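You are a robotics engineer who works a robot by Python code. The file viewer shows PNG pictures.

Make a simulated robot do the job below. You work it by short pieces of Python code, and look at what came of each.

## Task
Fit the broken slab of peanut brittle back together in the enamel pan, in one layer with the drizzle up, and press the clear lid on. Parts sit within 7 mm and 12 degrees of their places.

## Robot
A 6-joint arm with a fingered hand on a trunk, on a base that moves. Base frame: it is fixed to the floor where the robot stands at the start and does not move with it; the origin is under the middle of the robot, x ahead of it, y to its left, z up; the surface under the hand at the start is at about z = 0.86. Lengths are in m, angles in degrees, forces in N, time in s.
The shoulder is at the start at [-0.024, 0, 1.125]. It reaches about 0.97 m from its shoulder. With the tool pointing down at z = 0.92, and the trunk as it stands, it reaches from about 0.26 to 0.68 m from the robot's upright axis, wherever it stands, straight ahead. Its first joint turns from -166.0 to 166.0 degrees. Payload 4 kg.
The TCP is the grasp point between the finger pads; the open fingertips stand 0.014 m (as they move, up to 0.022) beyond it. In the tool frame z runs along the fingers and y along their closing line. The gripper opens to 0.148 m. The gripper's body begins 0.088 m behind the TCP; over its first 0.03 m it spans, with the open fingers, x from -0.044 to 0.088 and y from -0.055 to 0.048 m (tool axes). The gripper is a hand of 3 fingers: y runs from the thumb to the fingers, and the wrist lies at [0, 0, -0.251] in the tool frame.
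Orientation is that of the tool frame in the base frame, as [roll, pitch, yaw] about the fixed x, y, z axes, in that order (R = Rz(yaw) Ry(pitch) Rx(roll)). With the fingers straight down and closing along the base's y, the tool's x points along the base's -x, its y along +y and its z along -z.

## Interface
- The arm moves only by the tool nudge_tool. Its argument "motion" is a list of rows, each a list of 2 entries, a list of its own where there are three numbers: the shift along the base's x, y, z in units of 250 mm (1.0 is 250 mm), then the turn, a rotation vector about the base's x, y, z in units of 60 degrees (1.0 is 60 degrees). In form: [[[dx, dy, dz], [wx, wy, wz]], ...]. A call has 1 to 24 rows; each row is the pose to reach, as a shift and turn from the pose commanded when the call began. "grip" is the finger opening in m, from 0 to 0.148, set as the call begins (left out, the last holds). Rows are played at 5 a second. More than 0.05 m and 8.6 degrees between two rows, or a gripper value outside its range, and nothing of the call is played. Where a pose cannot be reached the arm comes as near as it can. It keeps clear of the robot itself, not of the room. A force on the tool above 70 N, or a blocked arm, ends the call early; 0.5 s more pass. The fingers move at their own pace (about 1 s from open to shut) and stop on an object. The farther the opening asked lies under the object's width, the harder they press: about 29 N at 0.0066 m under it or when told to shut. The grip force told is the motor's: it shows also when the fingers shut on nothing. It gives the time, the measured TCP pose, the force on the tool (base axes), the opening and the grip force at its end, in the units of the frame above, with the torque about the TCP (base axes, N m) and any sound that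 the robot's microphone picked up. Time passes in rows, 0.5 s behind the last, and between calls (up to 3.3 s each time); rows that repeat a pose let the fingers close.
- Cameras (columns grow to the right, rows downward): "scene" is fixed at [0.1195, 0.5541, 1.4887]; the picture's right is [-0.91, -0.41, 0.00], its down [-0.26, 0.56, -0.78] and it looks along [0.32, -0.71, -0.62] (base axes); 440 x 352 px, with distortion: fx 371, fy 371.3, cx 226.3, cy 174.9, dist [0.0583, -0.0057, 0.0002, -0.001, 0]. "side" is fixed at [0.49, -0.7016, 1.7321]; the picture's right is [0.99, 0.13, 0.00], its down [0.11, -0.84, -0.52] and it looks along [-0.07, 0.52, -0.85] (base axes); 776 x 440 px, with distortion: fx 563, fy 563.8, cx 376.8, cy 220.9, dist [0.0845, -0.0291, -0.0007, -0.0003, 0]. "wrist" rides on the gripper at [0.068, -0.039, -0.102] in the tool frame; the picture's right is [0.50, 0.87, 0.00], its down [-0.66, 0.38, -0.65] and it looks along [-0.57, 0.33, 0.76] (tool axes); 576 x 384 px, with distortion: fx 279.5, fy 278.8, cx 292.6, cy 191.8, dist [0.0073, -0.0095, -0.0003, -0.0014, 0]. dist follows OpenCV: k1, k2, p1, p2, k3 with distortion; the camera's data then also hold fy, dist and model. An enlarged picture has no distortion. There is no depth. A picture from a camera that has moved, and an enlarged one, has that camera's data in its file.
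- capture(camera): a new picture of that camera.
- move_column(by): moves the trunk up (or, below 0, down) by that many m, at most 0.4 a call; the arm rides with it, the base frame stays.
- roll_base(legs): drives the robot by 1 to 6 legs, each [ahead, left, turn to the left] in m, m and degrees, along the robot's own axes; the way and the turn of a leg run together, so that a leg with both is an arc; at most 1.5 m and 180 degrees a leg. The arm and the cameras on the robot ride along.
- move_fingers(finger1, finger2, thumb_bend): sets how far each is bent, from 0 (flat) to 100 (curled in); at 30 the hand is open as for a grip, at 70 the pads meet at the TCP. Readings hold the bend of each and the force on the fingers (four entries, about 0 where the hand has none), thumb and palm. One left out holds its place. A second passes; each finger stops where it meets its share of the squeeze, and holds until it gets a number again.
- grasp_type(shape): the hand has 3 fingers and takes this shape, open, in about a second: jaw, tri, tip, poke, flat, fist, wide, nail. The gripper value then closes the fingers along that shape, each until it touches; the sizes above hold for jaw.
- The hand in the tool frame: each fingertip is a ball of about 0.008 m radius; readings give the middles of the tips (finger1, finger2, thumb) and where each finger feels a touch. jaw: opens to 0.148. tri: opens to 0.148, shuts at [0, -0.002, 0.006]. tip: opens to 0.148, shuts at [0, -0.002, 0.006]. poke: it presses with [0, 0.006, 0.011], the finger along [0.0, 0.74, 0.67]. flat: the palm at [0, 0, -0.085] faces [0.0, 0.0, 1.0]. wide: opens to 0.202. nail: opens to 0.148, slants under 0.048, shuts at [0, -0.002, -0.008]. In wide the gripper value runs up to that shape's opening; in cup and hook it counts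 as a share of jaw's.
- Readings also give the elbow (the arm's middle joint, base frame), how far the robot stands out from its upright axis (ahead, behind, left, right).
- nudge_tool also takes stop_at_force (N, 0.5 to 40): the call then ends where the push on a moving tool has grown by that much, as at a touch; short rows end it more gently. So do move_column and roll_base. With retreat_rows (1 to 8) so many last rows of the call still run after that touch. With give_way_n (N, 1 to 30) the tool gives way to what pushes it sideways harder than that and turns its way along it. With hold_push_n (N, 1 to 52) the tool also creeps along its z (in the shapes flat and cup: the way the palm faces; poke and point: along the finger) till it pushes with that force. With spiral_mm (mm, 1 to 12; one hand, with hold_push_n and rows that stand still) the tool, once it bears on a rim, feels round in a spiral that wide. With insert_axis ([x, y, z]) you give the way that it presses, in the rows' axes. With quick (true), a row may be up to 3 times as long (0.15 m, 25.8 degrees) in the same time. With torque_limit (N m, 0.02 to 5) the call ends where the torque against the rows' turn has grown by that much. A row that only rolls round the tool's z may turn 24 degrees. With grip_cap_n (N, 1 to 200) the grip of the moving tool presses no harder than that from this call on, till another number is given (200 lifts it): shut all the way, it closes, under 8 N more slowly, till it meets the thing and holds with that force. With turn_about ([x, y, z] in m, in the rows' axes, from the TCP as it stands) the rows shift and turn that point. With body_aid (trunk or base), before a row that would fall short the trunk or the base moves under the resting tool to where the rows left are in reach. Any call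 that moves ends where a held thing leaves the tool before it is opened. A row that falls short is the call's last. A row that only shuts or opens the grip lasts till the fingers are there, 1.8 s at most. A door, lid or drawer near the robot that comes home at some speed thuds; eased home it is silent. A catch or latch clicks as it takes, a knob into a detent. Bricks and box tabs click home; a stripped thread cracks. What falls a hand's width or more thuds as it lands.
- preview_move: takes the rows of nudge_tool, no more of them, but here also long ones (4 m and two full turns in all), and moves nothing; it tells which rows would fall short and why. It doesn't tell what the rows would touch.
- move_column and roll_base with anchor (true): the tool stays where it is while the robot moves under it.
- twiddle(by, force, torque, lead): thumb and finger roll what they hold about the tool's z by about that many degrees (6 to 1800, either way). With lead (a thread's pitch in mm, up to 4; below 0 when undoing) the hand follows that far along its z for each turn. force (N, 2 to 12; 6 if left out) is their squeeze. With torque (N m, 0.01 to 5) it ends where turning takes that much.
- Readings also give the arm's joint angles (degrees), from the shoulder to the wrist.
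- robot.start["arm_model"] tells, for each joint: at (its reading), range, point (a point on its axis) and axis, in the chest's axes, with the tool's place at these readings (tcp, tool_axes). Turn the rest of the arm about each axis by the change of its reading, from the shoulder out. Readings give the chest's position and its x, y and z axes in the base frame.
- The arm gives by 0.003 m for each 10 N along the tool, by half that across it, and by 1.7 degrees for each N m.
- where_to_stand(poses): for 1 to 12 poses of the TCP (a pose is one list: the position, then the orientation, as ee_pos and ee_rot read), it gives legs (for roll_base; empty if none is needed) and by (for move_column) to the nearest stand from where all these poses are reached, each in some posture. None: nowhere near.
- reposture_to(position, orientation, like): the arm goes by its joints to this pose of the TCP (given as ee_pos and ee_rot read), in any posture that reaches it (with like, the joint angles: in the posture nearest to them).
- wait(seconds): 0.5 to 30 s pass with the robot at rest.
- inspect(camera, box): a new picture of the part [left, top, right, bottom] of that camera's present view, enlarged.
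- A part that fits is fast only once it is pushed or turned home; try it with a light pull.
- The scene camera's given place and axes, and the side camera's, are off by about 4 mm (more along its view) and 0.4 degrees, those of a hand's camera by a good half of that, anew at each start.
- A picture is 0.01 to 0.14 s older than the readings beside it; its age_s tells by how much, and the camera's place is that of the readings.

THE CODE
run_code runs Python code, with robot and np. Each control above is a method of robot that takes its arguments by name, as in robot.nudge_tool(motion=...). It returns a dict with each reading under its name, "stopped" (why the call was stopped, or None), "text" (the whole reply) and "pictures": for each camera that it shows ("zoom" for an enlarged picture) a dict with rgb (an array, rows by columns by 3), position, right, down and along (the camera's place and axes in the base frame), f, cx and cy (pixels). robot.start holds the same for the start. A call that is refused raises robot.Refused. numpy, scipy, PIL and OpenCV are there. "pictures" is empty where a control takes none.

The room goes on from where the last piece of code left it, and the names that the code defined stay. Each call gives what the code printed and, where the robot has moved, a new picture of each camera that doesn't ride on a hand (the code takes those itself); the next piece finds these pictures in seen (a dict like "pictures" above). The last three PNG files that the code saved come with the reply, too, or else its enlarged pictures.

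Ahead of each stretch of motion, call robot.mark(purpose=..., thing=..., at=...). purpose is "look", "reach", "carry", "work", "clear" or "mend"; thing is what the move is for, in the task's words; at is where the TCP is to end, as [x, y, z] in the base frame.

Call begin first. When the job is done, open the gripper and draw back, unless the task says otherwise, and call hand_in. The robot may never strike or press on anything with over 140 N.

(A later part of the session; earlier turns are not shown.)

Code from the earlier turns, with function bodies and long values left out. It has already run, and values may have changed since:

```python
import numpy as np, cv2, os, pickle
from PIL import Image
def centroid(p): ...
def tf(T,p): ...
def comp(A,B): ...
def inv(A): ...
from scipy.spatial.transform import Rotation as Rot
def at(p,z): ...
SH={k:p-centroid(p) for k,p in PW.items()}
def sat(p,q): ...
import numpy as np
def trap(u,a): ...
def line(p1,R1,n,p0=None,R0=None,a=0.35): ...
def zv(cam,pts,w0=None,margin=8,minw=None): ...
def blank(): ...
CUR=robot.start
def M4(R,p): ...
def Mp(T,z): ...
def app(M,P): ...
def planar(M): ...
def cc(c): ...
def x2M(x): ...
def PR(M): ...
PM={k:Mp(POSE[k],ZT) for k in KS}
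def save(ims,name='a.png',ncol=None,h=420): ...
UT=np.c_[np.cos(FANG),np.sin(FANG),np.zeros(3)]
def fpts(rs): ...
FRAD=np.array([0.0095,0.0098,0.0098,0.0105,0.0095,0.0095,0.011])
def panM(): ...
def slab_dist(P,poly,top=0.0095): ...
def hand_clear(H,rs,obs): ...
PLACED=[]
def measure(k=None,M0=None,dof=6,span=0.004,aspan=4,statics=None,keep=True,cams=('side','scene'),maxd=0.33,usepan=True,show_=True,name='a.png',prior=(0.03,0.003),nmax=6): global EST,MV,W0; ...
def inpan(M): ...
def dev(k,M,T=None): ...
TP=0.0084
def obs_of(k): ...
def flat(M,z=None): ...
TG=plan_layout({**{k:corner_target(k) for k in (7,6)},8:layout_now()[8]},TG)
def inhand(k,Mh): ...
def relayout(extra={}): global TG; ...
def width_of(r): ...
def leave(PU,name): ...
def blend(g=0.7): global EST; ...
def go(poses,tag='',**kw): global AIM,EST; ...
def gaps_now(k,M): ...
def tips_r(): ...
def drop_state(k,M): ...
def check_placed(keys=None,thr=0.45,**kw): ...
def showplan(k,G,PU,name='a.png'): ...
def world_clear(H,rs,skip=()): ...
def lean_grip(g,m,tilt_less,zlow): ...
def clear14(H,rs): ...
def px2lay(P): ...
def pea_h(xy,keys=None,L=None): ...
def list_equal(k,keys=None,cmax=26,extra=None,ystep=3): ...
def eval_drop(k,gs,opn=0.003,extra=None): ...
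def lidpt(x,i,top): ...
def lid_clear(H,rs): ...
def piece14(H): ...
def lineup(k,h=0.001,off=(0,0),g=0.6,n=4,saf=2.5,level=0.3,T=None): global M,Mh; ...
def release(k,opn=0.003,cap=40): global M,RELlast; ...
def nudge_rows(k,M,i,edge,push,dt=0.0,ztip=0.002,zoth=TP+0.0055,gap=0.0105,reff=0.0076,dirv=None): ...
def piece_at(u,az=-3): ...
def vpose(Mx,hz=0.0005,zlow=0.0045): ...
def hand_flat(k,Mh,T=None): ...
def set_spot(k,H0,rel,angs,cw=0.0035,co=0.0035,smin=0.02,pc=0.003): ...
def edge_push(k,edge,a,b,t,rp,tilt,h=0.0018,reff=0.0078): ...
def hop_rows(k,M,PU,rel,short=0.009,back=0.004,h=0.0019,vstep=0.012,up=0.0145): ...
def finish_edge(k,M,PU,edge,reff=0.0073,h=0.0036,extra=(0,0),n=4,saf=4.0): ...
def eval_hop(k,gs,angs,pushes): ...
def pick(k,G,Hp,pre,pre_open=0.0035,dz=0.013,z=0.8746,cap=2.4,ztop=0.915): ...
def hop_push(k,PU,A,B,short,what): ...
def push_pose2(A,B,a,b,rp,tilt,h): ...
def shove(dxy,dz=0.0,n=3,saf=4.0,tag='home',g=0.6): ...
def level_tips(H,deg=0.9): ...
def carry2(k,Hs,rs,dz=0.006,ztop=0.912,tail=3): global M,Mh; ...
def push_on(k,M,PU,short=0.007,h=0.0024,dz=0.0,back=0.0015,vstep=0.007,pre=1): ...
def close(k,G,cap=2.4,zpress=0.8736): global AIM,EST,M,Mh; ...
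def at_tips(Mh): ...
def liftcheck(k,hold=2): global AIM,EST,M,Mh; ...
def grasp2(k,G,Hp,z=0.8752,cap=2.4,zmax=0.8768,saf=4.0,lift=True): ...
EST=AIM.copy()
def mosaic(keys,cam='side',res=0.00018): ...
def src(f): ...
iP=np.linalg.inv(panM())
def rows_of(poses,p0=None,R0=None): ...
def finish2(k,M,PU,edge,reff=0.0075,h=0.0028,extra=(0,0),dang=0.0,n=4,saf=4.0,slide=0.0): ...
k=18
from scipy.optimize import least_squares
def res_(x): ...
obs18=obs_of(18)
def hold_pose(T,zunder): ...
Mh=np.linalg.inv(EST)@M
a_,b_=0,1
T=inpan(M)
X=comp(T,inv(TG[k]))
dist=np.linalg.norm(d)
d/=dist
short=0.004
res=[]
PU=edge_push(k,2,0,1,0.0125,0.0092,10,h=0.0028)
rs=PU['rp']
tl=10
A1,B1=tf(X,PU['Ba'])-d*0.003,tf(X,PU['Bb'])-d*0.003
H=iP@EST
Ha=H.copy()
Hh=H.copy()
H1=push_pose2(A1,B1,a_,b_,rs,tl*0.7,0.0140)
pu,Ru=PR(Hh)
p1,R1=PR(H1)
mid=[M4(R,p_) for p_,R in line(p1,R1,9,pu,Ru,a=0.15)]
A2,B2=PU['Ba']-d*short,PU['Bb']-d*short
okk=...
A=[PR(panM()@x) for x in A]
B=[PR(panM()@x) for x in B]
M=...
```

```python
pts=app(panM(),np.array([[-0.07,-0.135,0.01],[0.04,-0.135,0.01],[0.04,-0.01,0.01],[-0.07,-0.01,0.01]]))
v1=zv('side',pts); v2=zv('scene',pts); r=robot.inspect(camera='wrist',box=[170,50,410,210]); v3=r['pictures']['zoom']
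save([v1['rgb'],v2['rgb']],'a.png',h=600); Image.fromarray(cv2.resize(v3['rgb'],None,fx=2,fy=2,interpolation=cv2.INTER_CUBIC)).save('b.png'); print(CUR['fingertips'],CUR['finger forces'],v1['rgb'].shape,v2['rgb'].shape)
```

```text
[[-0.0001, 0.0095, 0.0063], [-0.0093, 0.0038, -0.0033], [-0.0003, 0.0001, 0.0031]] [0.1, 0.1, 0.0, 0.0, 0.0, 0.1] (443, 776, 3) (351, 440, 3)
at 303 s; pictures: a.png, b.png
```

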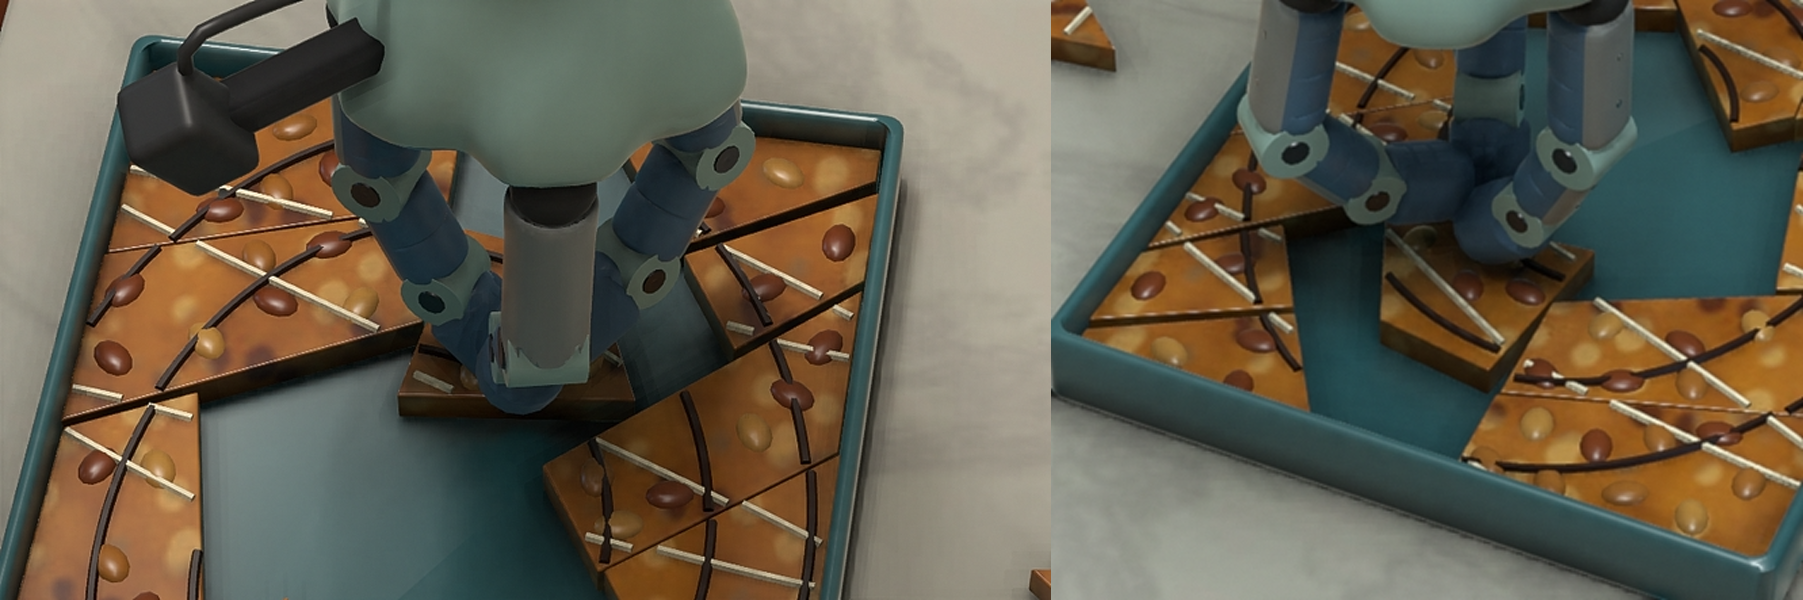

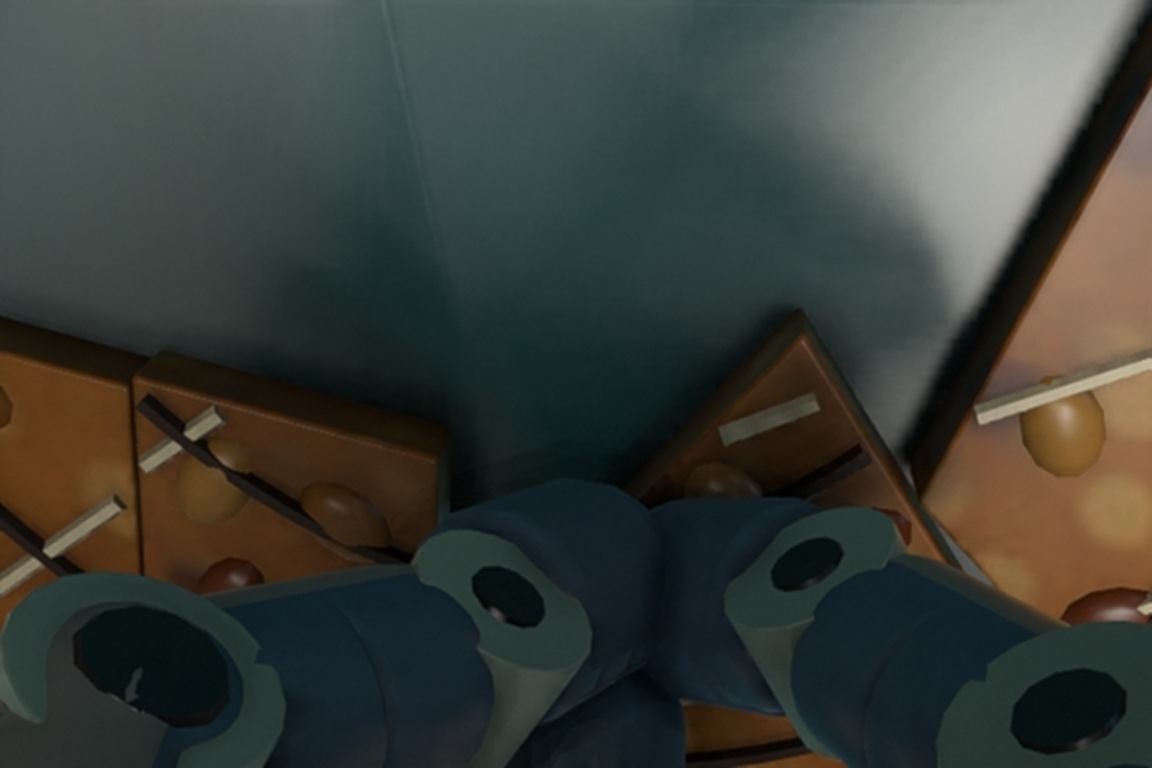

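```python
s1=443/600; s2=351/600
obs=[(cc(v1),2,np.array([399,394])*s1),(cc(v1),3,np.array([637,402])*s1),(cc(v2),2,np.array([1594-1051,250])*s2),(cc(v2),1,np.array([1487-1051,367])*s2),(cc(v2),0,np.array([1381-1051,319])*s2)]
M0=panM()@Mp(T,TP); sol=least_squares(res_,np.zeros(6)); M18=M0@x2M(sol.x); print(np.round(sol.fun,1)); print(np.round(app(iP@M18,at(SH[18],0))*1000,1))
M=measure(18,M18,dof=6,span=0.001,aspan=1.5); print(np.round(app(iP@M,at(SH[18],0))*1000,1),dev(18,M),gaps_now(18,M))
check_placed(name='b.png',thr=1.0)
```

```text
[-0.7  0.4 -0.5 -0.2 -0.6 -0.3  0.5 -0.2 -1.5  0.3]
[[-25.1 -87.8   8.6]
 [  6.8 -93.    9.7]
 [ 13.8 -41.8   8.7]
 [-41.7 -48.7   7.1]]
hand [379.04 -83.24 891.27] yaw -164.59 tilt [-8.62  1.9 ] | -aim [  1.71 -23.65   8.63] [ 2.06  0.72 -0.15] | -read [0.8 0.3 0.5] | st [4, 5, 16, 19, 6, 7] n 26+[5, 8] res 0.04/0.36 sd [0.08 0.07 0.07]
 piece 18: ztop 873.09 tilt [0.21 0.29] sd [0.34 0.34 0.2  0.08 0.08 0.12]
[[-25.1 -87.5   8.5]
 [  6.8 -92.9   8.7]
 [ 14.3 -41.7   8.5]
 [-41.3 -48.1   8.3]] [ 0.47 39.63 -9.03] ({5: np.float64(0.43), 4: np.float64(3.22)}, {('y', -1): [43.55, 38.17]})
pan: n 22 sides [0, 1, 2, 3] res 0.035 moved [0.03 0.01 0.01] []
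8 dev [ 0.29  0.36 -0.02] change [ 0.25  0.3  -0.03] n 6 [0, 1, 2, 3] res 0.08/0.22 
7 dev [-0.01  0.1  -0.13] change [-0.1   0.04 -0.14] n 5 [1, 2, 3] res 0.05/0.11 
6 dev [0.17 0.19 0.25] change [0.08 0.15 0.24] n 4 [0, 2, 3] res 0.06/0.36 
5 dev [ 0.42  0.41 -0.48] change [ 0.34  0.35 -0.49] n 6 [0, 1, 2, 3] res 0.11/0.22 
3 dev [ 0.09 -0.08 -0.02] change [ 0.03 -0.14 -0.03] n 6 [0, 1, 2, 3] res 0.02/0.23 
9 dev [0.25 0.27 0.18] change [0.2  0.21 0.17] n 7 [0, 1, 2, 3] res 0.13/0.24 
15 dev [-0.11  0.36  0.05] change [-0.15  0.31  0.04] n 7 [0, 1, 2, 3] res 0.04/0.32 
11 dev [ 0.07  0.12 -0.16] change [ 0.02  0.07 -0.17] n 9 [0, 1, 2, 3] res 0.15/0.41 WEAK
14 dev [-0.35  0.12 -0.15] change [-0.39  0.08 -0.16] n 3 [0, 3] res 0.03/0.10 
17 dev [0.11 0.05 0.07] change [0.06 0.01 0.06] n 4 [0, 1, 3] res 0.04/0.15 
16 dev [0.04 0.26 0.05] change [-0.02  0.23  0.04] n 5 [0, 2, 3] res 0.07/0.20 
4 dev [ 0.11  0.13 -0.04] change [ 0.04  0.09 -0.05] n 6 [0, 1, 2, 3] res 0.09/0.21 
19 dev [ 0.07 -0.19  0.02] change [-0.01 -0.22  0.01] n 8 [0, 1, 2, 3] res 0.08/0.32
at 303 s; pictures: a.png, b.png
```

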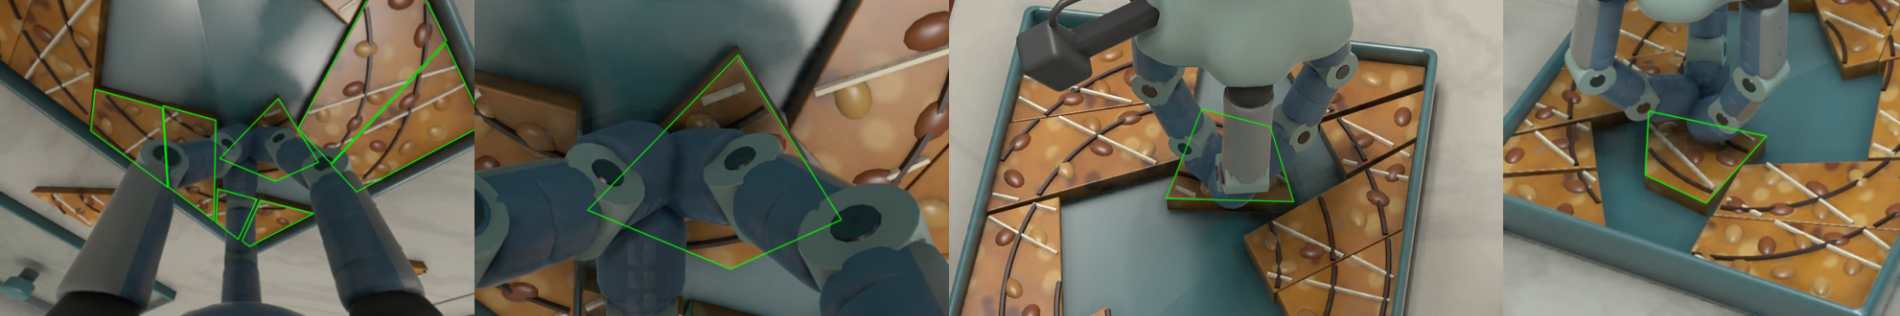

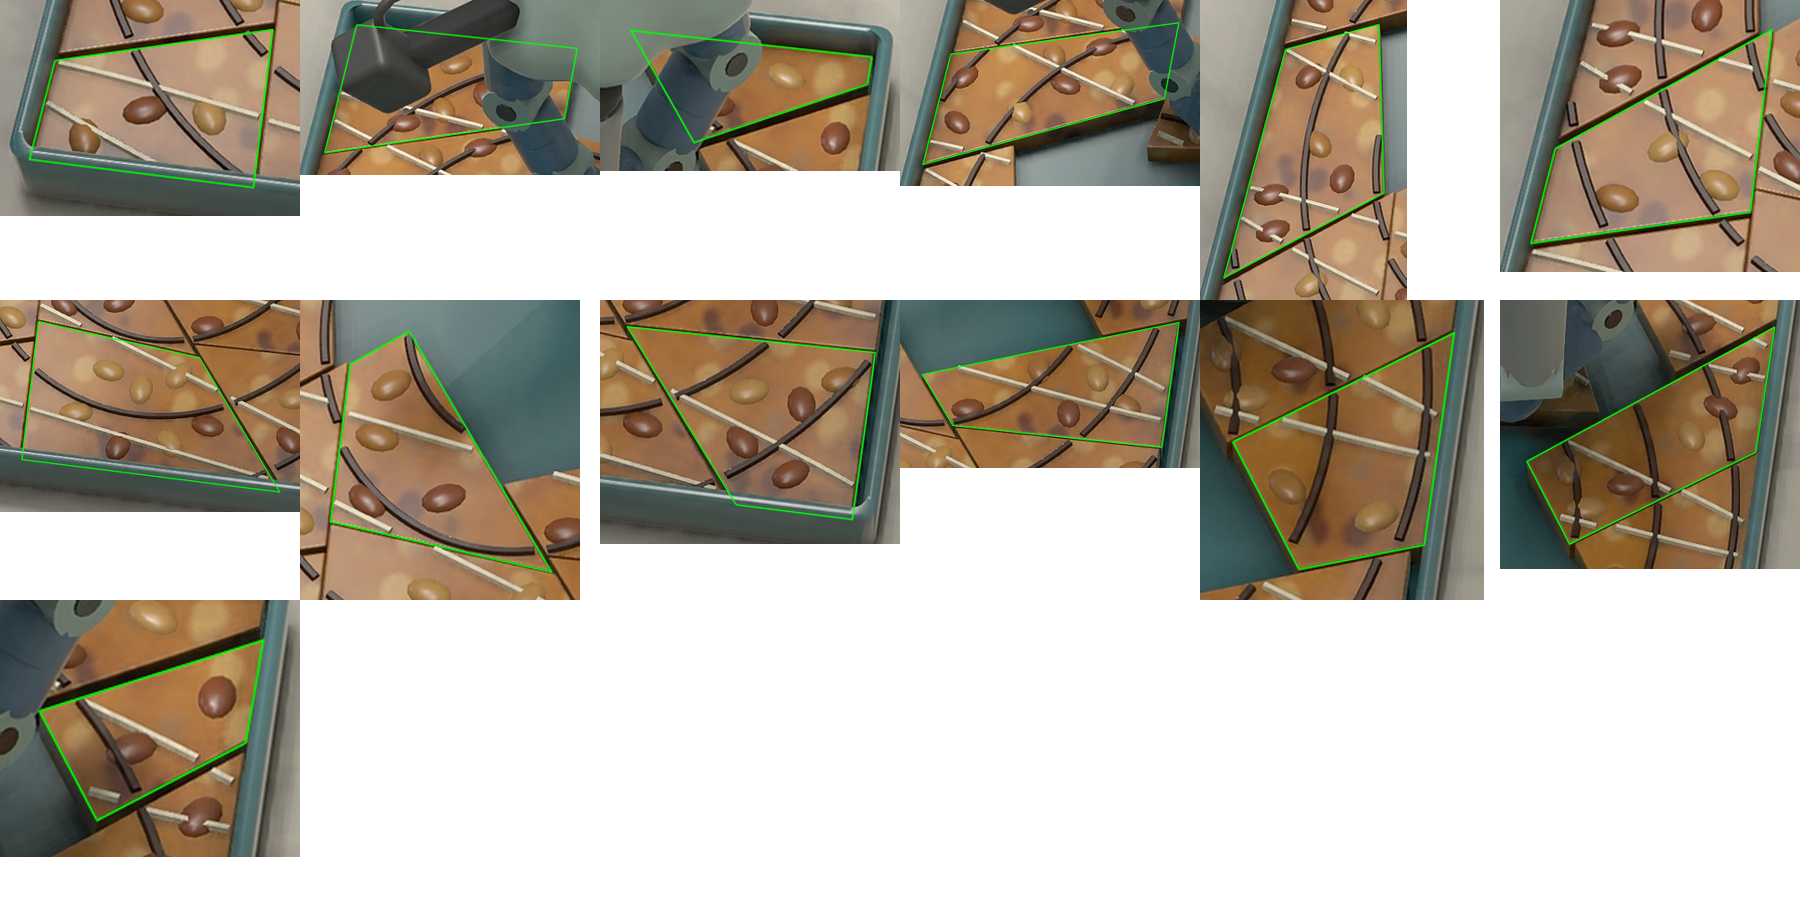

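```python
M=flat(M); T=np.array(inpan(M)); obs18=obs_of(18); tl=0
PU=edge_push(k,2,0,1,0.0098,0.0106,0,h=0.0028); rs=PU['rp']; iT=inv(TG[k])
def tipsAt(T_): X_=comp(T_,iT); return tf(X_,PU['Ba']),tf(X_,PU['Bb'])
dv=lambda x,y,a: np.array(TG[18])+np.r_[np.radians(a),x/1000,y/1000]
Tst=T+np.r_[0,-0.0002,0.0028]
way=[Tst,dv(0.2,37.5,-8),dv(-0.8,31,-4.8),dv(-1.3,24,-1.5),dv(-1.1,17,0),dv(-0.8,10,0),dv(-0.5,6,0),dv(-0.3,4,0)]
H=iP@EST; Hh=H.copy(); Hh[2,3]+=0.005; H1=push_pose2(*tipsAt(Tst),0,1,rs,0,0.0150)
A=[Hh]+[M4(R,p_) for p_,R in line(*PR(H1),4,*PR(Hh),a=0.3)]
B=[push_pose2(*tipsAt(Tst),0,1,rs,0,h_) for h_ in (0.0135,0.008,0.0028)]+[push_pose2(*tipsAt(w_),0,1,rs,0,0.0028) for w_ in way[1:]]
for rows_,r_ in ((A,np.full(3,0.014)),(B,rs)):
    for h_ in rows_:
        w,ob=hand_clear(h_,r_,obs18); sp=(slab_dist(app(h_,fpts(r_)),tf(T,SH[18]),0.0084)-FRAD).min(1)
        print(np.round(h_[:3,3]*1000,1),'wall',round(w.min()*1000,1),'laid',np.round(ob*1000,1),'piece',np.round(sp*1000,1))
print([gaps_now(18,panM()@Mp(w_,TP))[0] for w_ in way])
A=[PR(panM()@x) for x in A]; B=[PR(panM()@x) for x in B]
robot.mark(purpose='mend',thing='piece of brittle (18), dragged back by a finger',at=[float(x) for x in (panM()@PU['H'])[:3,3]])
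AIM=EST.copy(); go(A,'hop',grip=width_of(0.014),grip_cap_n=40)
M=measure(k,M,dof=3,span=0.002,aspan=2); print(dev(k,M),gaps_now(k,M),CUR.get('touch'))
```

```text
[-15.4 -44.9  31.7] wall 44.4 laid [17.1 14.8 10.5] piece [ 9.   7.1 16.7]
[-14.1 -42.4  31.4] wall 45.1 laid [17.7 13.7 10.1] piece [ 8.8  7.  17.7]
[-11.  -36.5  30.6] wall 46.8 laid [19.3 11.4 11. ] piece [ 8.4  6.6 20.7]
[ -7.9 -30.6  29.9] wall 48.5 laid [21.2  9.1 13.9] piece [ 9.   7.3 24.3]
[ -6.6 -28.1  29.5] wall 49.3 laid [22.1  8.3 15.6] piece [ 9.6  8.1 26. ]
[ -6.6 -28.1  28. ] wall 50.7 laid [22.   7.4 13.6] piece [ 8.9  7.9 22.2]
[ -6.6 -28.1  22.5] wall 48.4 laid [18.1  3.5 10.7] piece [ 4.6  3.7 20.1]
[ -6.6 -28.1  17.3] wall 45.3 laid [14.1  1.3  9.2] piece [ 1.5  0.4 18.8]
[ -7.3 -33.   17.3] wall 45.1 laid [11.8  4.6  6. ] piece [-2.3 -3.4 14.1]
[-10.2 -39.3  17.3] wall 44.1 laid [9.8 8.  1.3] piece [-4.6 -5.9  8.3]
[-12.7 -46.3  17.3] wall 43.6 laid [ 7.1 12.2  1.2] piece [-4.6 -5.9  1.9]
[-13.4 -53.3  17.3] wall 43.6 laid [ 3.1 12.8  4.1] piece [-4.6 -5.9 -3.9]
[-13.1 -60.3  17.3] wall 37.7 laid [ 1.1 10.3  8.6] piece [-4.6 -5.9 -5.3]
[-12.8 -64.3  17.3] wall 33.9 laid [ 1.   9.1 11.2] piece [-4.6 -5.9 -5.3]
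[-12.6 -66.3  17.3] wall 32.1 laid [ 0.9  8.5 12.4] piece [-4.6 -5.9 -5.3]
[{5: np.float64(1.03), 4: np.float64(1.0)}, {5: np.float64(0.51)}, {5: np.float64(1.33)}, {7: np.float64(3.34), 5: np.float64(2.34)}, {7: np.float64(2.73), 5: np.float64(2.66)}, {7: np.float64(2.51), 5: np.float64(2.48)}, {7: np.float64(2.26), 5: np.float64(2.28)}, {7: np.float64(2.09), 6: np.float64(3.49), 5: np.float64(2.12), 19: np.float64(3.75)}]
hop t 304.9 pos [0.3689, -0.102, 0.8958] rot [-179.8, -3.3, -174.3] F [0.2, -0.3, 0.6] w 0.0119 gf 0.1 bend [67.0, 67.0, 67.0] r [13.9 13.3 14. ] z [6.3 6.4 5.8] ff [0.0, 0.0, 0.1, 0.0, 0.0, 0.1] j7 -73.0 
hand [ 369.96 -100.39  895.28] yaw -174.12 tilt [-0.56  3.39] | -aim [-0.2  -0.48  1.14] [-0.21 -0.02 -0.21] | -read [ 0.4 -0.  -0.3] | st [4, 5, 16, 19, 17, 7] n 22+[2, 7] res 0.06/0.29 sd [0.09 0.08 0.06]
 piece 18: ztop 873.00 tilt [0. 0.] sd [0.22 0.09 0.09]
[ 0.4  39.8  -8.92] ({5: np.float64(0.54), 4: np.float64(3.07)}, {('y', -1): [43.69, 38.37]}) None
at 305 s; pictures: scene, side, a.png
```

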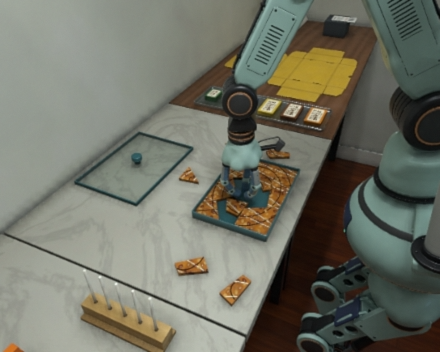

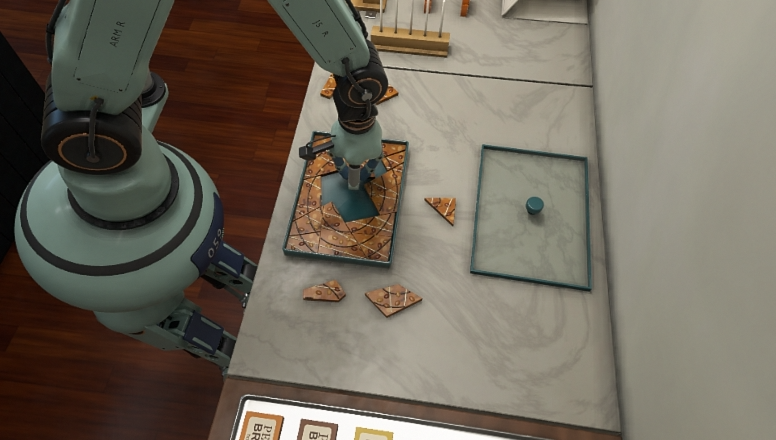

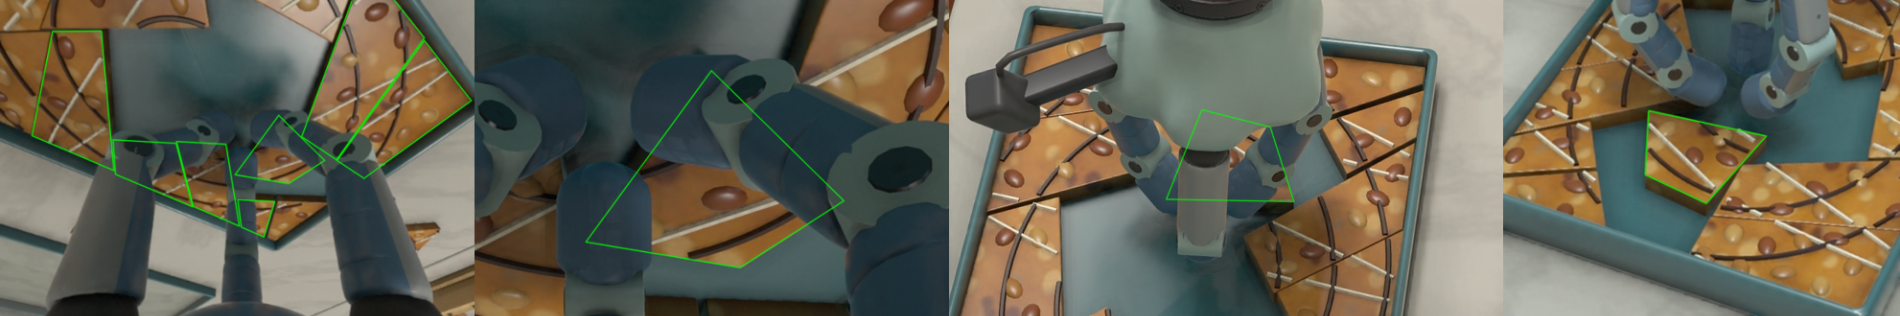

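```python
robot.mark(purpose='work',thing='push piece of brittle (18) into its gap',at=[float(x) for x in (panM()@PU['H'])[:3,3]])
blend(0.5); r=go(B,'push',grip=width_of(rs[0]),grip_cap_n=10,stop_at_force=4.5)
if not r['stopped']:
    M=measure(k,panM()@Mp(way[-1],TP),dof=3,span=0.004,aspan=5); print(dev(k,M),gaps_now(k,M),CUR.get('touch'))
else: blank()
```

```text
push t 307.6 pos [0.3755, -0.0617, 0.8811] rot [-179.6, -3.4, -164.9] F [0.2, 0.1, -0.6] w 0.0038 gf 0.1 bend [69.0, 69.0, 69.0] r [10.1 10.1 10.2] z [6.  5.8 5.9] ff [0.0, 0.1, 0.2, 0.0, 0.0, 0.0] j7 -74.7 
hand [375.6  -60.51 881.06] yaw -164.82 tilt [-1.38  3.33] | -aim [-0.93  1.24 -0.88] [-0.48  0.02  0.06] | -read [ 0.   0.5 -0.1] | st [4, 19, 6, 7, 16, 10] n 31+[2, 3] res 0.06/0.36 sd [0.06 0.07 0.06]
 piece 18: ztop 873.00 tilt [0. 0.] sd [0.46 0.12 0.17]
[1.29 1.48 0.32] ({7: np.float64(0.55), 6: np.float64(3.56), 5: np.float64(0.75), 19: np.float64(3.68)}, {('y', -1): [3.34, 3.21]}) None
at 308 s; pictures: scene, side, a.png
```

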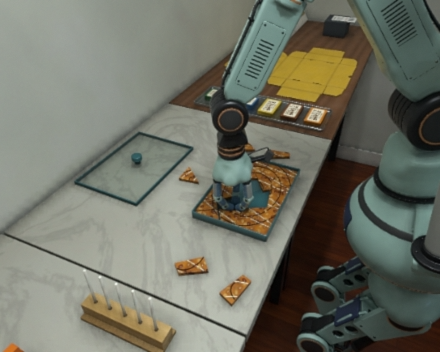

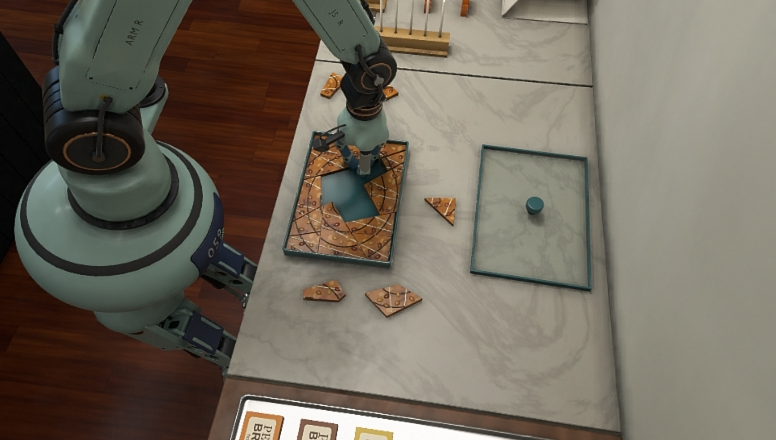

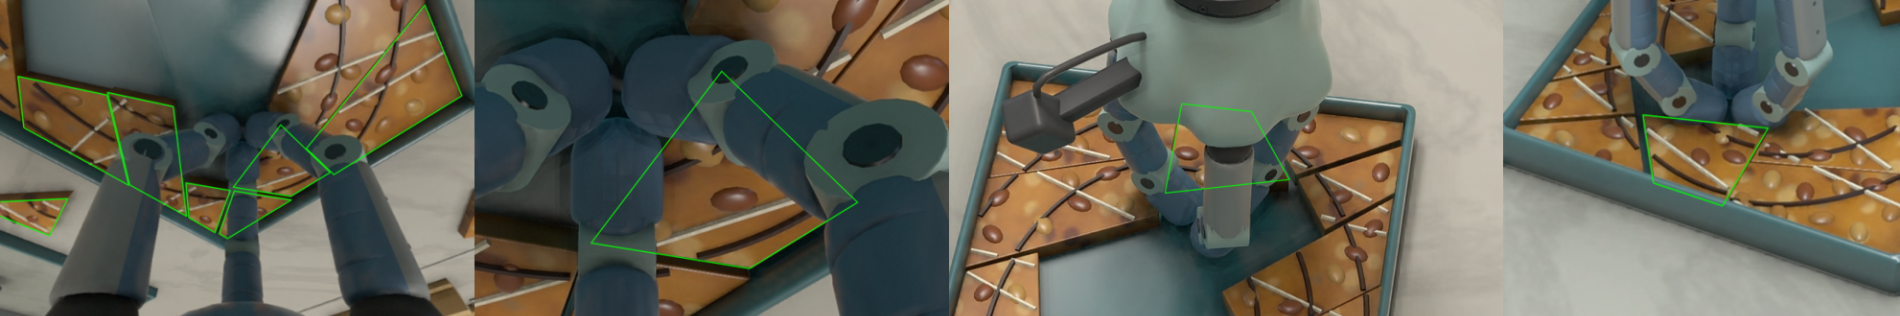

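```python
shove([-0.0008,-0.0029],dz=0.0005,n=3,saf=4.0,g=0.3)
M=measure(k,panM()@Mp(np.array(TG[k])+np.r_[0,0.0008,-0.001],TP),dof=3,span=0.003,aspan=3); print(dev(k,M),gaps_now(k,M),CUR.get('touch'))
```

```text
clear [np.float64(29.3), np.float64(1.6)]
home t 308.5 pos [0.3751, -0.0605, 0.8818] rot [-179.6, -3.4, -164.9] F [-0.1, -0.2, -0.2] w 0.0038 gf 0.3 bend [69.0, 69.0, 69.0] r [10.1 10.1 10.2] z [6.  5.8 5.9] ff [0.0, 0.1, 0.0, 0.1, 0.0, 0.0] j7 -74.5 
hand [376.45 -58.53 881.13] yaw -164.84 tilt [-1.36  3.33] | -aim [-0.63 -0.05 -1.04] [-0.32  0.01  0.02] | -read [ 0.7  0.9 -0.8] | st [4, 19, 6, 7, 16, 10] n 31+[2, 3] res 0.06/0.38 sd [0.06 0.07 0.06]
 piece 18: ztop 873.00 tilt [0. 0.] sd [0.45 0.11 0.18]
[ 1.28 -0.14  0.54] ({7: np.float64(0.6), 6: np.float64(2.59), 5: np.float64(0.9), 19: np.float64(2.79)}, {('y', -1): [1.68, 1.67]}) None
at 308 s; pictures: scene, side, a.png
```

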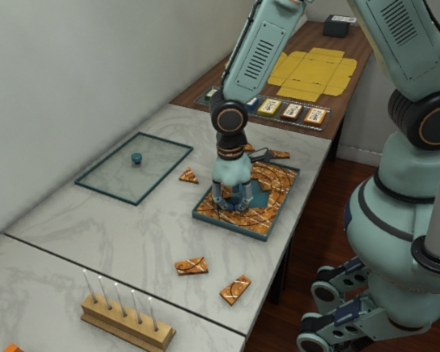

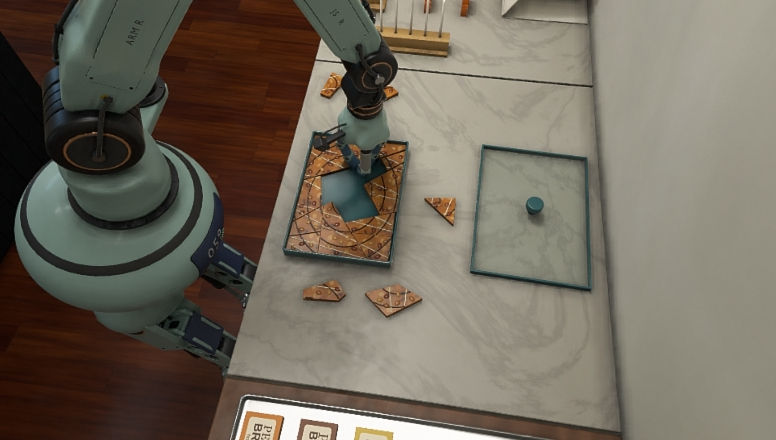

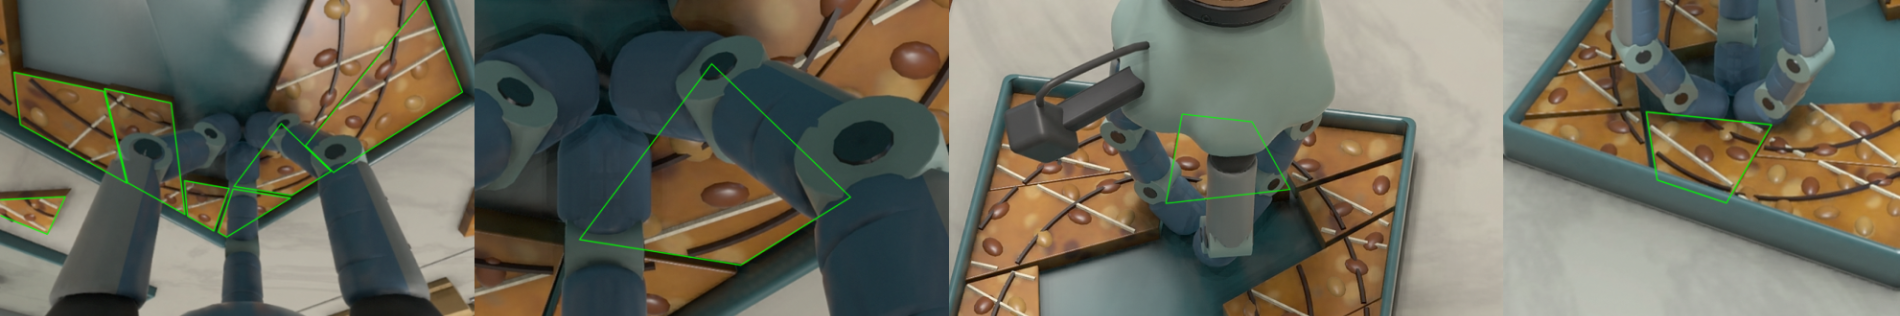

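```python
PM[k]=flat(M); PLACED.append(k); PUlast={'d':np.array([0.05,-1.0])}; RELlast=tips_r(); relayout()
k=12; gs=list_equal(12,ystep=2,cmax=16)
for s in (0,3,5,7):
    for az in (60,70,80):
        T=np.array(TG[12])+np.r_[0,np.cos(np.radians(az))*s/1000,np.sin(np.radians(az))*s/1000]
        print(s,az,{o_:round(sat(tf(T,SH[12]),tf(inpan(PM[o_]),SH[o_]))*1000,1) for o_ in (4,19,18,5)})
print(np.round(tf(TG[12],SH[12])*1000,1),np.round(centroid(tf(TG[12],SH[12]))*1000,1))
```

```text
12 dev [-0.1  0.8] -0.5 {4: 2.1, 5: 1.9, 10: 1.4, 19: 1.2, 18: 1.4, 6: 2.9, 13: 1.6}
2 dev [-0.  1.] 0.1 {1: 1.2, 11: 2.8, 17: 1.2, 16: 2.1, 4: 2.7}
1 dev [0.8 1.4] -0.2 {11: 2.1, 2: 1.2, 4: 1.8, 10: 1.3, 13: 2.9, 16: 3.4}
yaw 62 r [30. 30. 30.] edges [0 3 1] inc [51. 13. 20.] marg [19. 11.  7.] cone 16 bary [0.43 0.4  0.17] peanut [0.  3.5 0. ]
yaw 64 r [30. 30. 30.] edges [0 3 1] inc [49. 11. 22.] marg [21. 10.  7.] cone 14 bary [0.46 0.4  0.14] peanut [0.  3.4 0. ]
yaw 94 r [26. 26. 26.] edges [0 3 2] inc [19. 19. 28.] marg [21. 20.  6.] cone 10 bary [ 0.52  0.48 -0.01] peanut [0.  2.7 0.7]
yaw 96 r [26. 26. 26.] edges [0 3 2] inc [17. 21. 26.] marg [21. 21.  7.] cone 8 bary [0.51 0.48 0.01] peanut [0.  2.1 1.5]
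yaw 98 r [26. 26. 26.] edges [0 3 2] inc [15. 23. 24.] marg [20. 22.  9.] cone 5 bary [0.5  0.48 0.02] peanut [0.  1.5 2.1]
yaw 100 r [26. 26. 26.] edges [0 3 2] inc [13. 25. 22.] marg [20. 23. 10.] cone 2 bary [0.48 0.48 0.04] peanut [0.  0.8 2.5]
yaw 102 r [26. 26. 26.] edges [0 3 2] inc [11. 27. 20.] marg [20. 25. 11.] cone 2 bary [0.47 0.47 0.05] peanut [0.  0.  2.8]
yaw 104 r [26. 26. 26.] edges [0 3 2] inc [ 9. 29. 18.] marg [19. 26. 13.] cone 6 bary [0.46 0.47 0.07] peanut [0. 0. 3.]
yaw 106 r [26. 26. 26.] edges [0 3 2] inc [ 7. 31. 16.] marg [19. 27. 14.] cone 8 bary [0.46 0.46 0.09] peanut [0.  0.7 3.1]
yaw 108 r [27. 26. 27.] edges [0 3 2] inc [ 5. 33. 14.] marg [19. 28. 15.] cone 11 bary [0.45 0.45 0.1 ] peanut [0.  1.6 3.1]
yaw 110 r [27. 27. 27.] edges [0 3 2] inc [ 3. 35. 12.] marg [18. 27. 15.] cone 14 bary [0.45 0.44 0.12] peanut [0.  2.2 2.9]
0 60 {4: np.float64(2.1), 19: np.float64(1.2), 18: np.float64(1.4), 5: np.float64(1.9)}
0 70 {4: np.float64(2.1), 19: np.float64(1.2), 18: np.float64(1.4), 5: np.float64(1.9)}
0 80 {4: np.float64(2.1), 19: np.float64(1.2), 18: np.float64(1.4), 5: np.float64(1.9)}
3 60 {4: np.float64(1.2), 19: np.float64(3.9), 18: np.float64(3.5), 5: np.float64(0.4)}
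3 70 {4: np.float64(0.7), 19: np.float64(3.6), 18: np.float64(3.9), 5: np.float64(0.9)}
3 80 {4: np.float64(0.3), 19: np.float64(3.2), 18: np.float64(4.1), 5: np.float64(1.4)}
5 60 {4: np.float64(0.6), 19: np.float64(5.6), 18: np.float64(4.9), 5: np.float64(-0.6)}
5 70 {4: np.float64(-0.2), 19: np.float64(5.2), 18: np.float64(5.5), 5: np.float64(0.2)}
5 80 {4: np.float64(-1.0), 19: np.float64(4.6), 18: np.float64(5.9), 5: np.float64(1.0)}
7 60 {4: np.float64(-0.1), 19: np.float64(7.4), 18: np.float64(6.3), 5: np.float64(-1.6)}
7 70 {4: np.float64(-1.2), 19: np.float64(6.7), 18: np.float64(7.1), 5: np.float64(-0.5)}
7 80 {4: np.float64(-2.2), 19: np.float64(5.9), 18: np.float64(7.7), 5: np.float64(0.7)}
[[  9.5 -61.1]
 [-48.9 -53.6]
 [-61.5 -64.8]
 [-45.  -91.6]
 [  9.6 -76.5]] [-27.  -70.7]
at 308 s; pictures: none, as the robot has not moved
```

```python
def close(k,G,cap=2.4,zpress=0.8730):
    global M,Mh,EST,AIM
    p0,R0=PR(EST); p1=np.r_[p0[:2],zpress]
    go([(p0,R0)]*3+[((p0+p1)/2,R0),(p1,R0),(p1,R0)],'close',grip=max(0.004,width_of(G['r'][0]-0.009)),grip_cap_n=cap)
    M=measure(k,PM[k],span=0.004,aspan=6,show_=False); Mh=np.linalg.inv(EST)@M; inhand(k,Mh); print('shift',np.round((M-PM[k])[:3,3]*1000,2),np.round(np.degrees(planar(M)[0]-planar(PM[k])[0]),1),CUR.get('touch'))
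def liftcheck(k,hold=2,cap=1.9):
    global M,Mh,EST,AIM
    robot.mark(purpose='carry',thing=f'piece of brittle ({k}) into the pan',at=[float(x) for x in (panM()@Mp(TG[k],0.0145))[:3,3]])
    Mh0=Mh.copy(); blend(0.0); p0,R0=PR(EST); r=go([(p0+[0,0,z],R0) for z in (0.002,0.005,0.008)+(0.0095,)*hold],'lift',grip_cap_n=cap)
    M=measure(k,lambda E:E@Mh); Mh=np.linalg.inv(EST)@M; inhand(k,Mh); print('top at tips',np.round(at_tips(Mh),2),'slip',np.round(at_tips(Mh)-at_tips(Mh0),2),CUR.get('touch'))
G=[g for g in gs if g['yaw']==102][0]; o=eval_drop(12,[G]); G=o[2][1]; Hp=o[2][3]['Hp']; iend=int(np.where(G['j']==2)[0][0]); print(G['j'],iend)
Hp=Hp@M4(Rot.identity(),UT[iend]*0.0007)
pre=leave(PUlast,'piece of brittle (18)'); pre=[(p_,PR(EST)[1]) for p_,R in pre]
ok=pick(k,G,Hp,pre,z=0.8752,cap=2.4); print(ok)
```

```text
0 586 102 [0 3 2] cone 2 {'turn': [263.0, 349.0], 'j7': [134, -161], 'tc': 18.1, 'wall': np.float64(14.2)} 
1 6 222 [2 0 3] cone 2 {'turn': [143.0, 11.0], 'j7': [14, 79], 'tc': 16.8, 'wall': np.float64(10.1)} 
2 1 342 [3 2 0] cone 2 {'turn': [23.0, 11.0], 'j7': [-106, -41], 'tc': 16.8, 'wall': np.float64(10.1)} 
[3 2 0] 1
clear [30 33 38 44]
leave t 309.6 pos [0.3757, -0.0661, 0.9153] rot [-179.7, -3.4, -164.9] F [-0.4, 0.9, -0.1] w 0.0038 gf 0.0 bend [69.0, 68.0, 69.0] r [10.1 10.1 10.2] z [6.  5.8 5.9] ff [0.0, 0.0, 0.0, 0.0, 0.1, 0.1] j7 -76.0 
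11 clear [42 51 52 52 27 19 18 20 31 27 23]
over t 312.1 pos [0.3618, -0.3213, 0.8906] rot [179.5, 0.2, 172.5] F [-0.8, 0.0, 0.4] w 0.0423 gf 0.1 bend [58.0, 58.0, 59.0] r [29.7 28.9 29.8] z [5.8 5.9 6.1] ff [0.0, 0.0, 0.1, 0.0, 0.0, 0.1] j7 -107.6 
hand [ 362.37 -320.03  890.07] yaw 172.55 tilt [ 0.41 -0.27] | -aim [ 0.1  -1.59  1.74] [ 0.41 -0.27 -0.1 ] | -read [ 0.3  0.  -0.3] | st [12, 15, 8, 13, 14, 11] n 18+[0, 0] res 0.04/0.22 sd [0.07 0.07 0.1 ]
pan: n 27 sides [0, 1, 2] res 0.039 moved [-0.09 -0.01  0.  ] []
8 dev [ 0.22  0.41 -0.17] change [ 0.3   0.43 -0.17] n 4 [0, 1, 2, 3] res 0.08/0.11 
7 dev [ 0.27  0.16 -0.11] change [ 0.37  0.18 -0.11] n 5 [0, 2, 3] res 0.03/0.07 
6 dev [-0.17  0.04  0.1 ] change [-0.07  0.05  0.1 ] n 5 [0, 2, 3] res 0.08/0.35 
5 dev [ 0.38  0.6  -0.39] change [ 0.48  0.62 -0.39] n 4 [0, 2, 3] res 0.03/0.13 
3 dev [-0.16 -0.09  0.09] change [-0.07 -0.07  0.09] n 3 [0, 1, 2] res 0.04/0.09 
9 dev [ 0.21  0.42 -0.05] change [ 0.3   0.44 -0.05] n 3 [0, 1, 3] res 0.04/0.19 
15 dev [-0.25  0.56 -0.08] change [-0.17  0.57 -0.08] n 5 [0, 1, 2, 3] res 0.07/0.31 
11 dev [-0.07  0.17 -0.39] change [ 0.02  0.18 -0.39] n 5 [0, 1, 2, 3] res 0.13/0.42 
14 dev [-0.41  0.22 -0.33] change [-0.32  0.23 -0.33] n 6 [0, 1, 2, 3] res 0.07/0.35 
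17 dev [-0.1   0.03  0.03] change [-0.01  0.04  0.03] n 6 [0, 1, 2, 3] res 0.05/0.25 
16 dev [-0.13  0.18 -0.09] change [-0.04  0.19 -0.09] n 8 [0, 1, 2, 3] res 0.14/0.25 
4 dev [-0.03  0.11 -0.03] change [ 0.07  0.12 -0.03] n 8 [0, 1, 2, 3] res 0.10/0.23 
19 dev [-0.13 -0.23  0.12] change [-0.03 -0.22  0.12] n 8 [0, 1, 2, 3] res 0.07/0.31 
18 dev [-0.06 -0.1   0.06] change [ 0.04 -0.09  0.06] n 7 [0, 1, 2, 3] res 0.07/0.34 
down t 313.6 pos [0.3621, -0.3191, 0.8758] rot [179.7, 0.0, 172.5] F [0.9, 0.6, 2.5] w 0.0424 gf 0.1 bend [58.0, 58.0, 59.0] r [29.7 30.4 29.8] z [5.8 6.4 6.1] ff [0.5, 1.9, 0.0, 0.0, 0.2, 0.0] j7 -106.9 
hand [ 362.12 -317.65  875.38] yaw 172.58 tilt [0.19 0.05] | -aim [-0.15  0.79  0.18] [-0.09 -0.31 -0.07] | -read [0.4 0.1 0.3] | st [12, 15, 8, 13, 14, 17] n 18+[0, 0] res 0.05/0.23 sd [0.09 0.07 0.12]
touch [[0.0264, 0.0123, 0.0151], [-0.0264, 0.0143, 0.015], None]
close t 314.9 pos [0.3614, -0.3192, 0.8737] rot [179.8, -0.2, 172.6] F [0.1, 1.2, 6.0] w 0.0361 gf 2.5 bend [61.0, 61.0, 60.0] r [24.6 25.5 25.1] z [6.1 5.5 4.8] ff [5.2, 2.3, 0.0, 0.0, 3.5, 0.1] j7 -106.7 
hand [ 361.53 -318.14  874.72] yaw 172.63 tilt [0.18 0.28] | -aim [-0.59 -0.49  1.72] [-0.    0.23  0.05] | -read [ 0.1 -0.4  0.6] | st [15, 8, 13, 14, 17, 16] n 14+[5, 12] res 0.04/0.20 sd [0.1  0.11 0.12]
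 piece 12: ztop 869.19 tilt [-0.35  0.05] sd [0.34 0.2  0.16 0.07 0.08 0.09]
in hand [ 8.94 -4.94  5.56] [179.47   0.23 172.35] tips (array([6.28, 7.32, 7.27]), array([-0.32,  0.06,  0.54]))
shift [-0.59  1.    0.06] 0.3 [[0.0192, 0.0098, 0.0129], [-0.0186, 0.0087, 0.0088], [-0.0001, -0.0231, 0.0098]]
lift t 316.0 pos [0.3603, -0.3194, 0.8829] rot [179.7, 0.0, 172.5] F [0.8, 0.3, -0.8] w 0.0352 gf 1.7 bend [61.0, 61.0, 60.0] r [25.5 25.7 25.9] z [6.8 6.  6. ] ff [1.5, 1.3, 0.0, 0.0, 1.7, 0.1] j7 -106.0 
hand [ 362.48 -317.67  882.41] yaw 172.55 tilt [0.14 0.13] | -aim [ 0.36 -0.02 -0.09] [-0.04  0.08 -0.03] | -read [ 1.2  0.2 -0.7] | st [15, 8, 13, 14, 11, 17] n 15+[5, 13] res 0.04/0.22 sd [0.09 0.09 0.12]
 piece 12: ztop 876.74 tilt [-0.34  0.76] sd [0.33 0.21 0.15 0.07 0.08 0.09]
in hand [ 8.95 -5.19  5.69] [179.53  -0.63 171.98] tips (array([6.68, 7.44, 7.93]), array([-1.07,  0.17, -0.42]))
top at tips [5.76 6.07 5.64] slip [0.04 0.52 0.25] [[0.0174, 0.0073, 0.0062], [-0.0169, 0.0065, 0.0059], [0.0005, -0.0195, 0.0063]]
True
at 316 s; pictures: scene, side, b.png, a.png
```

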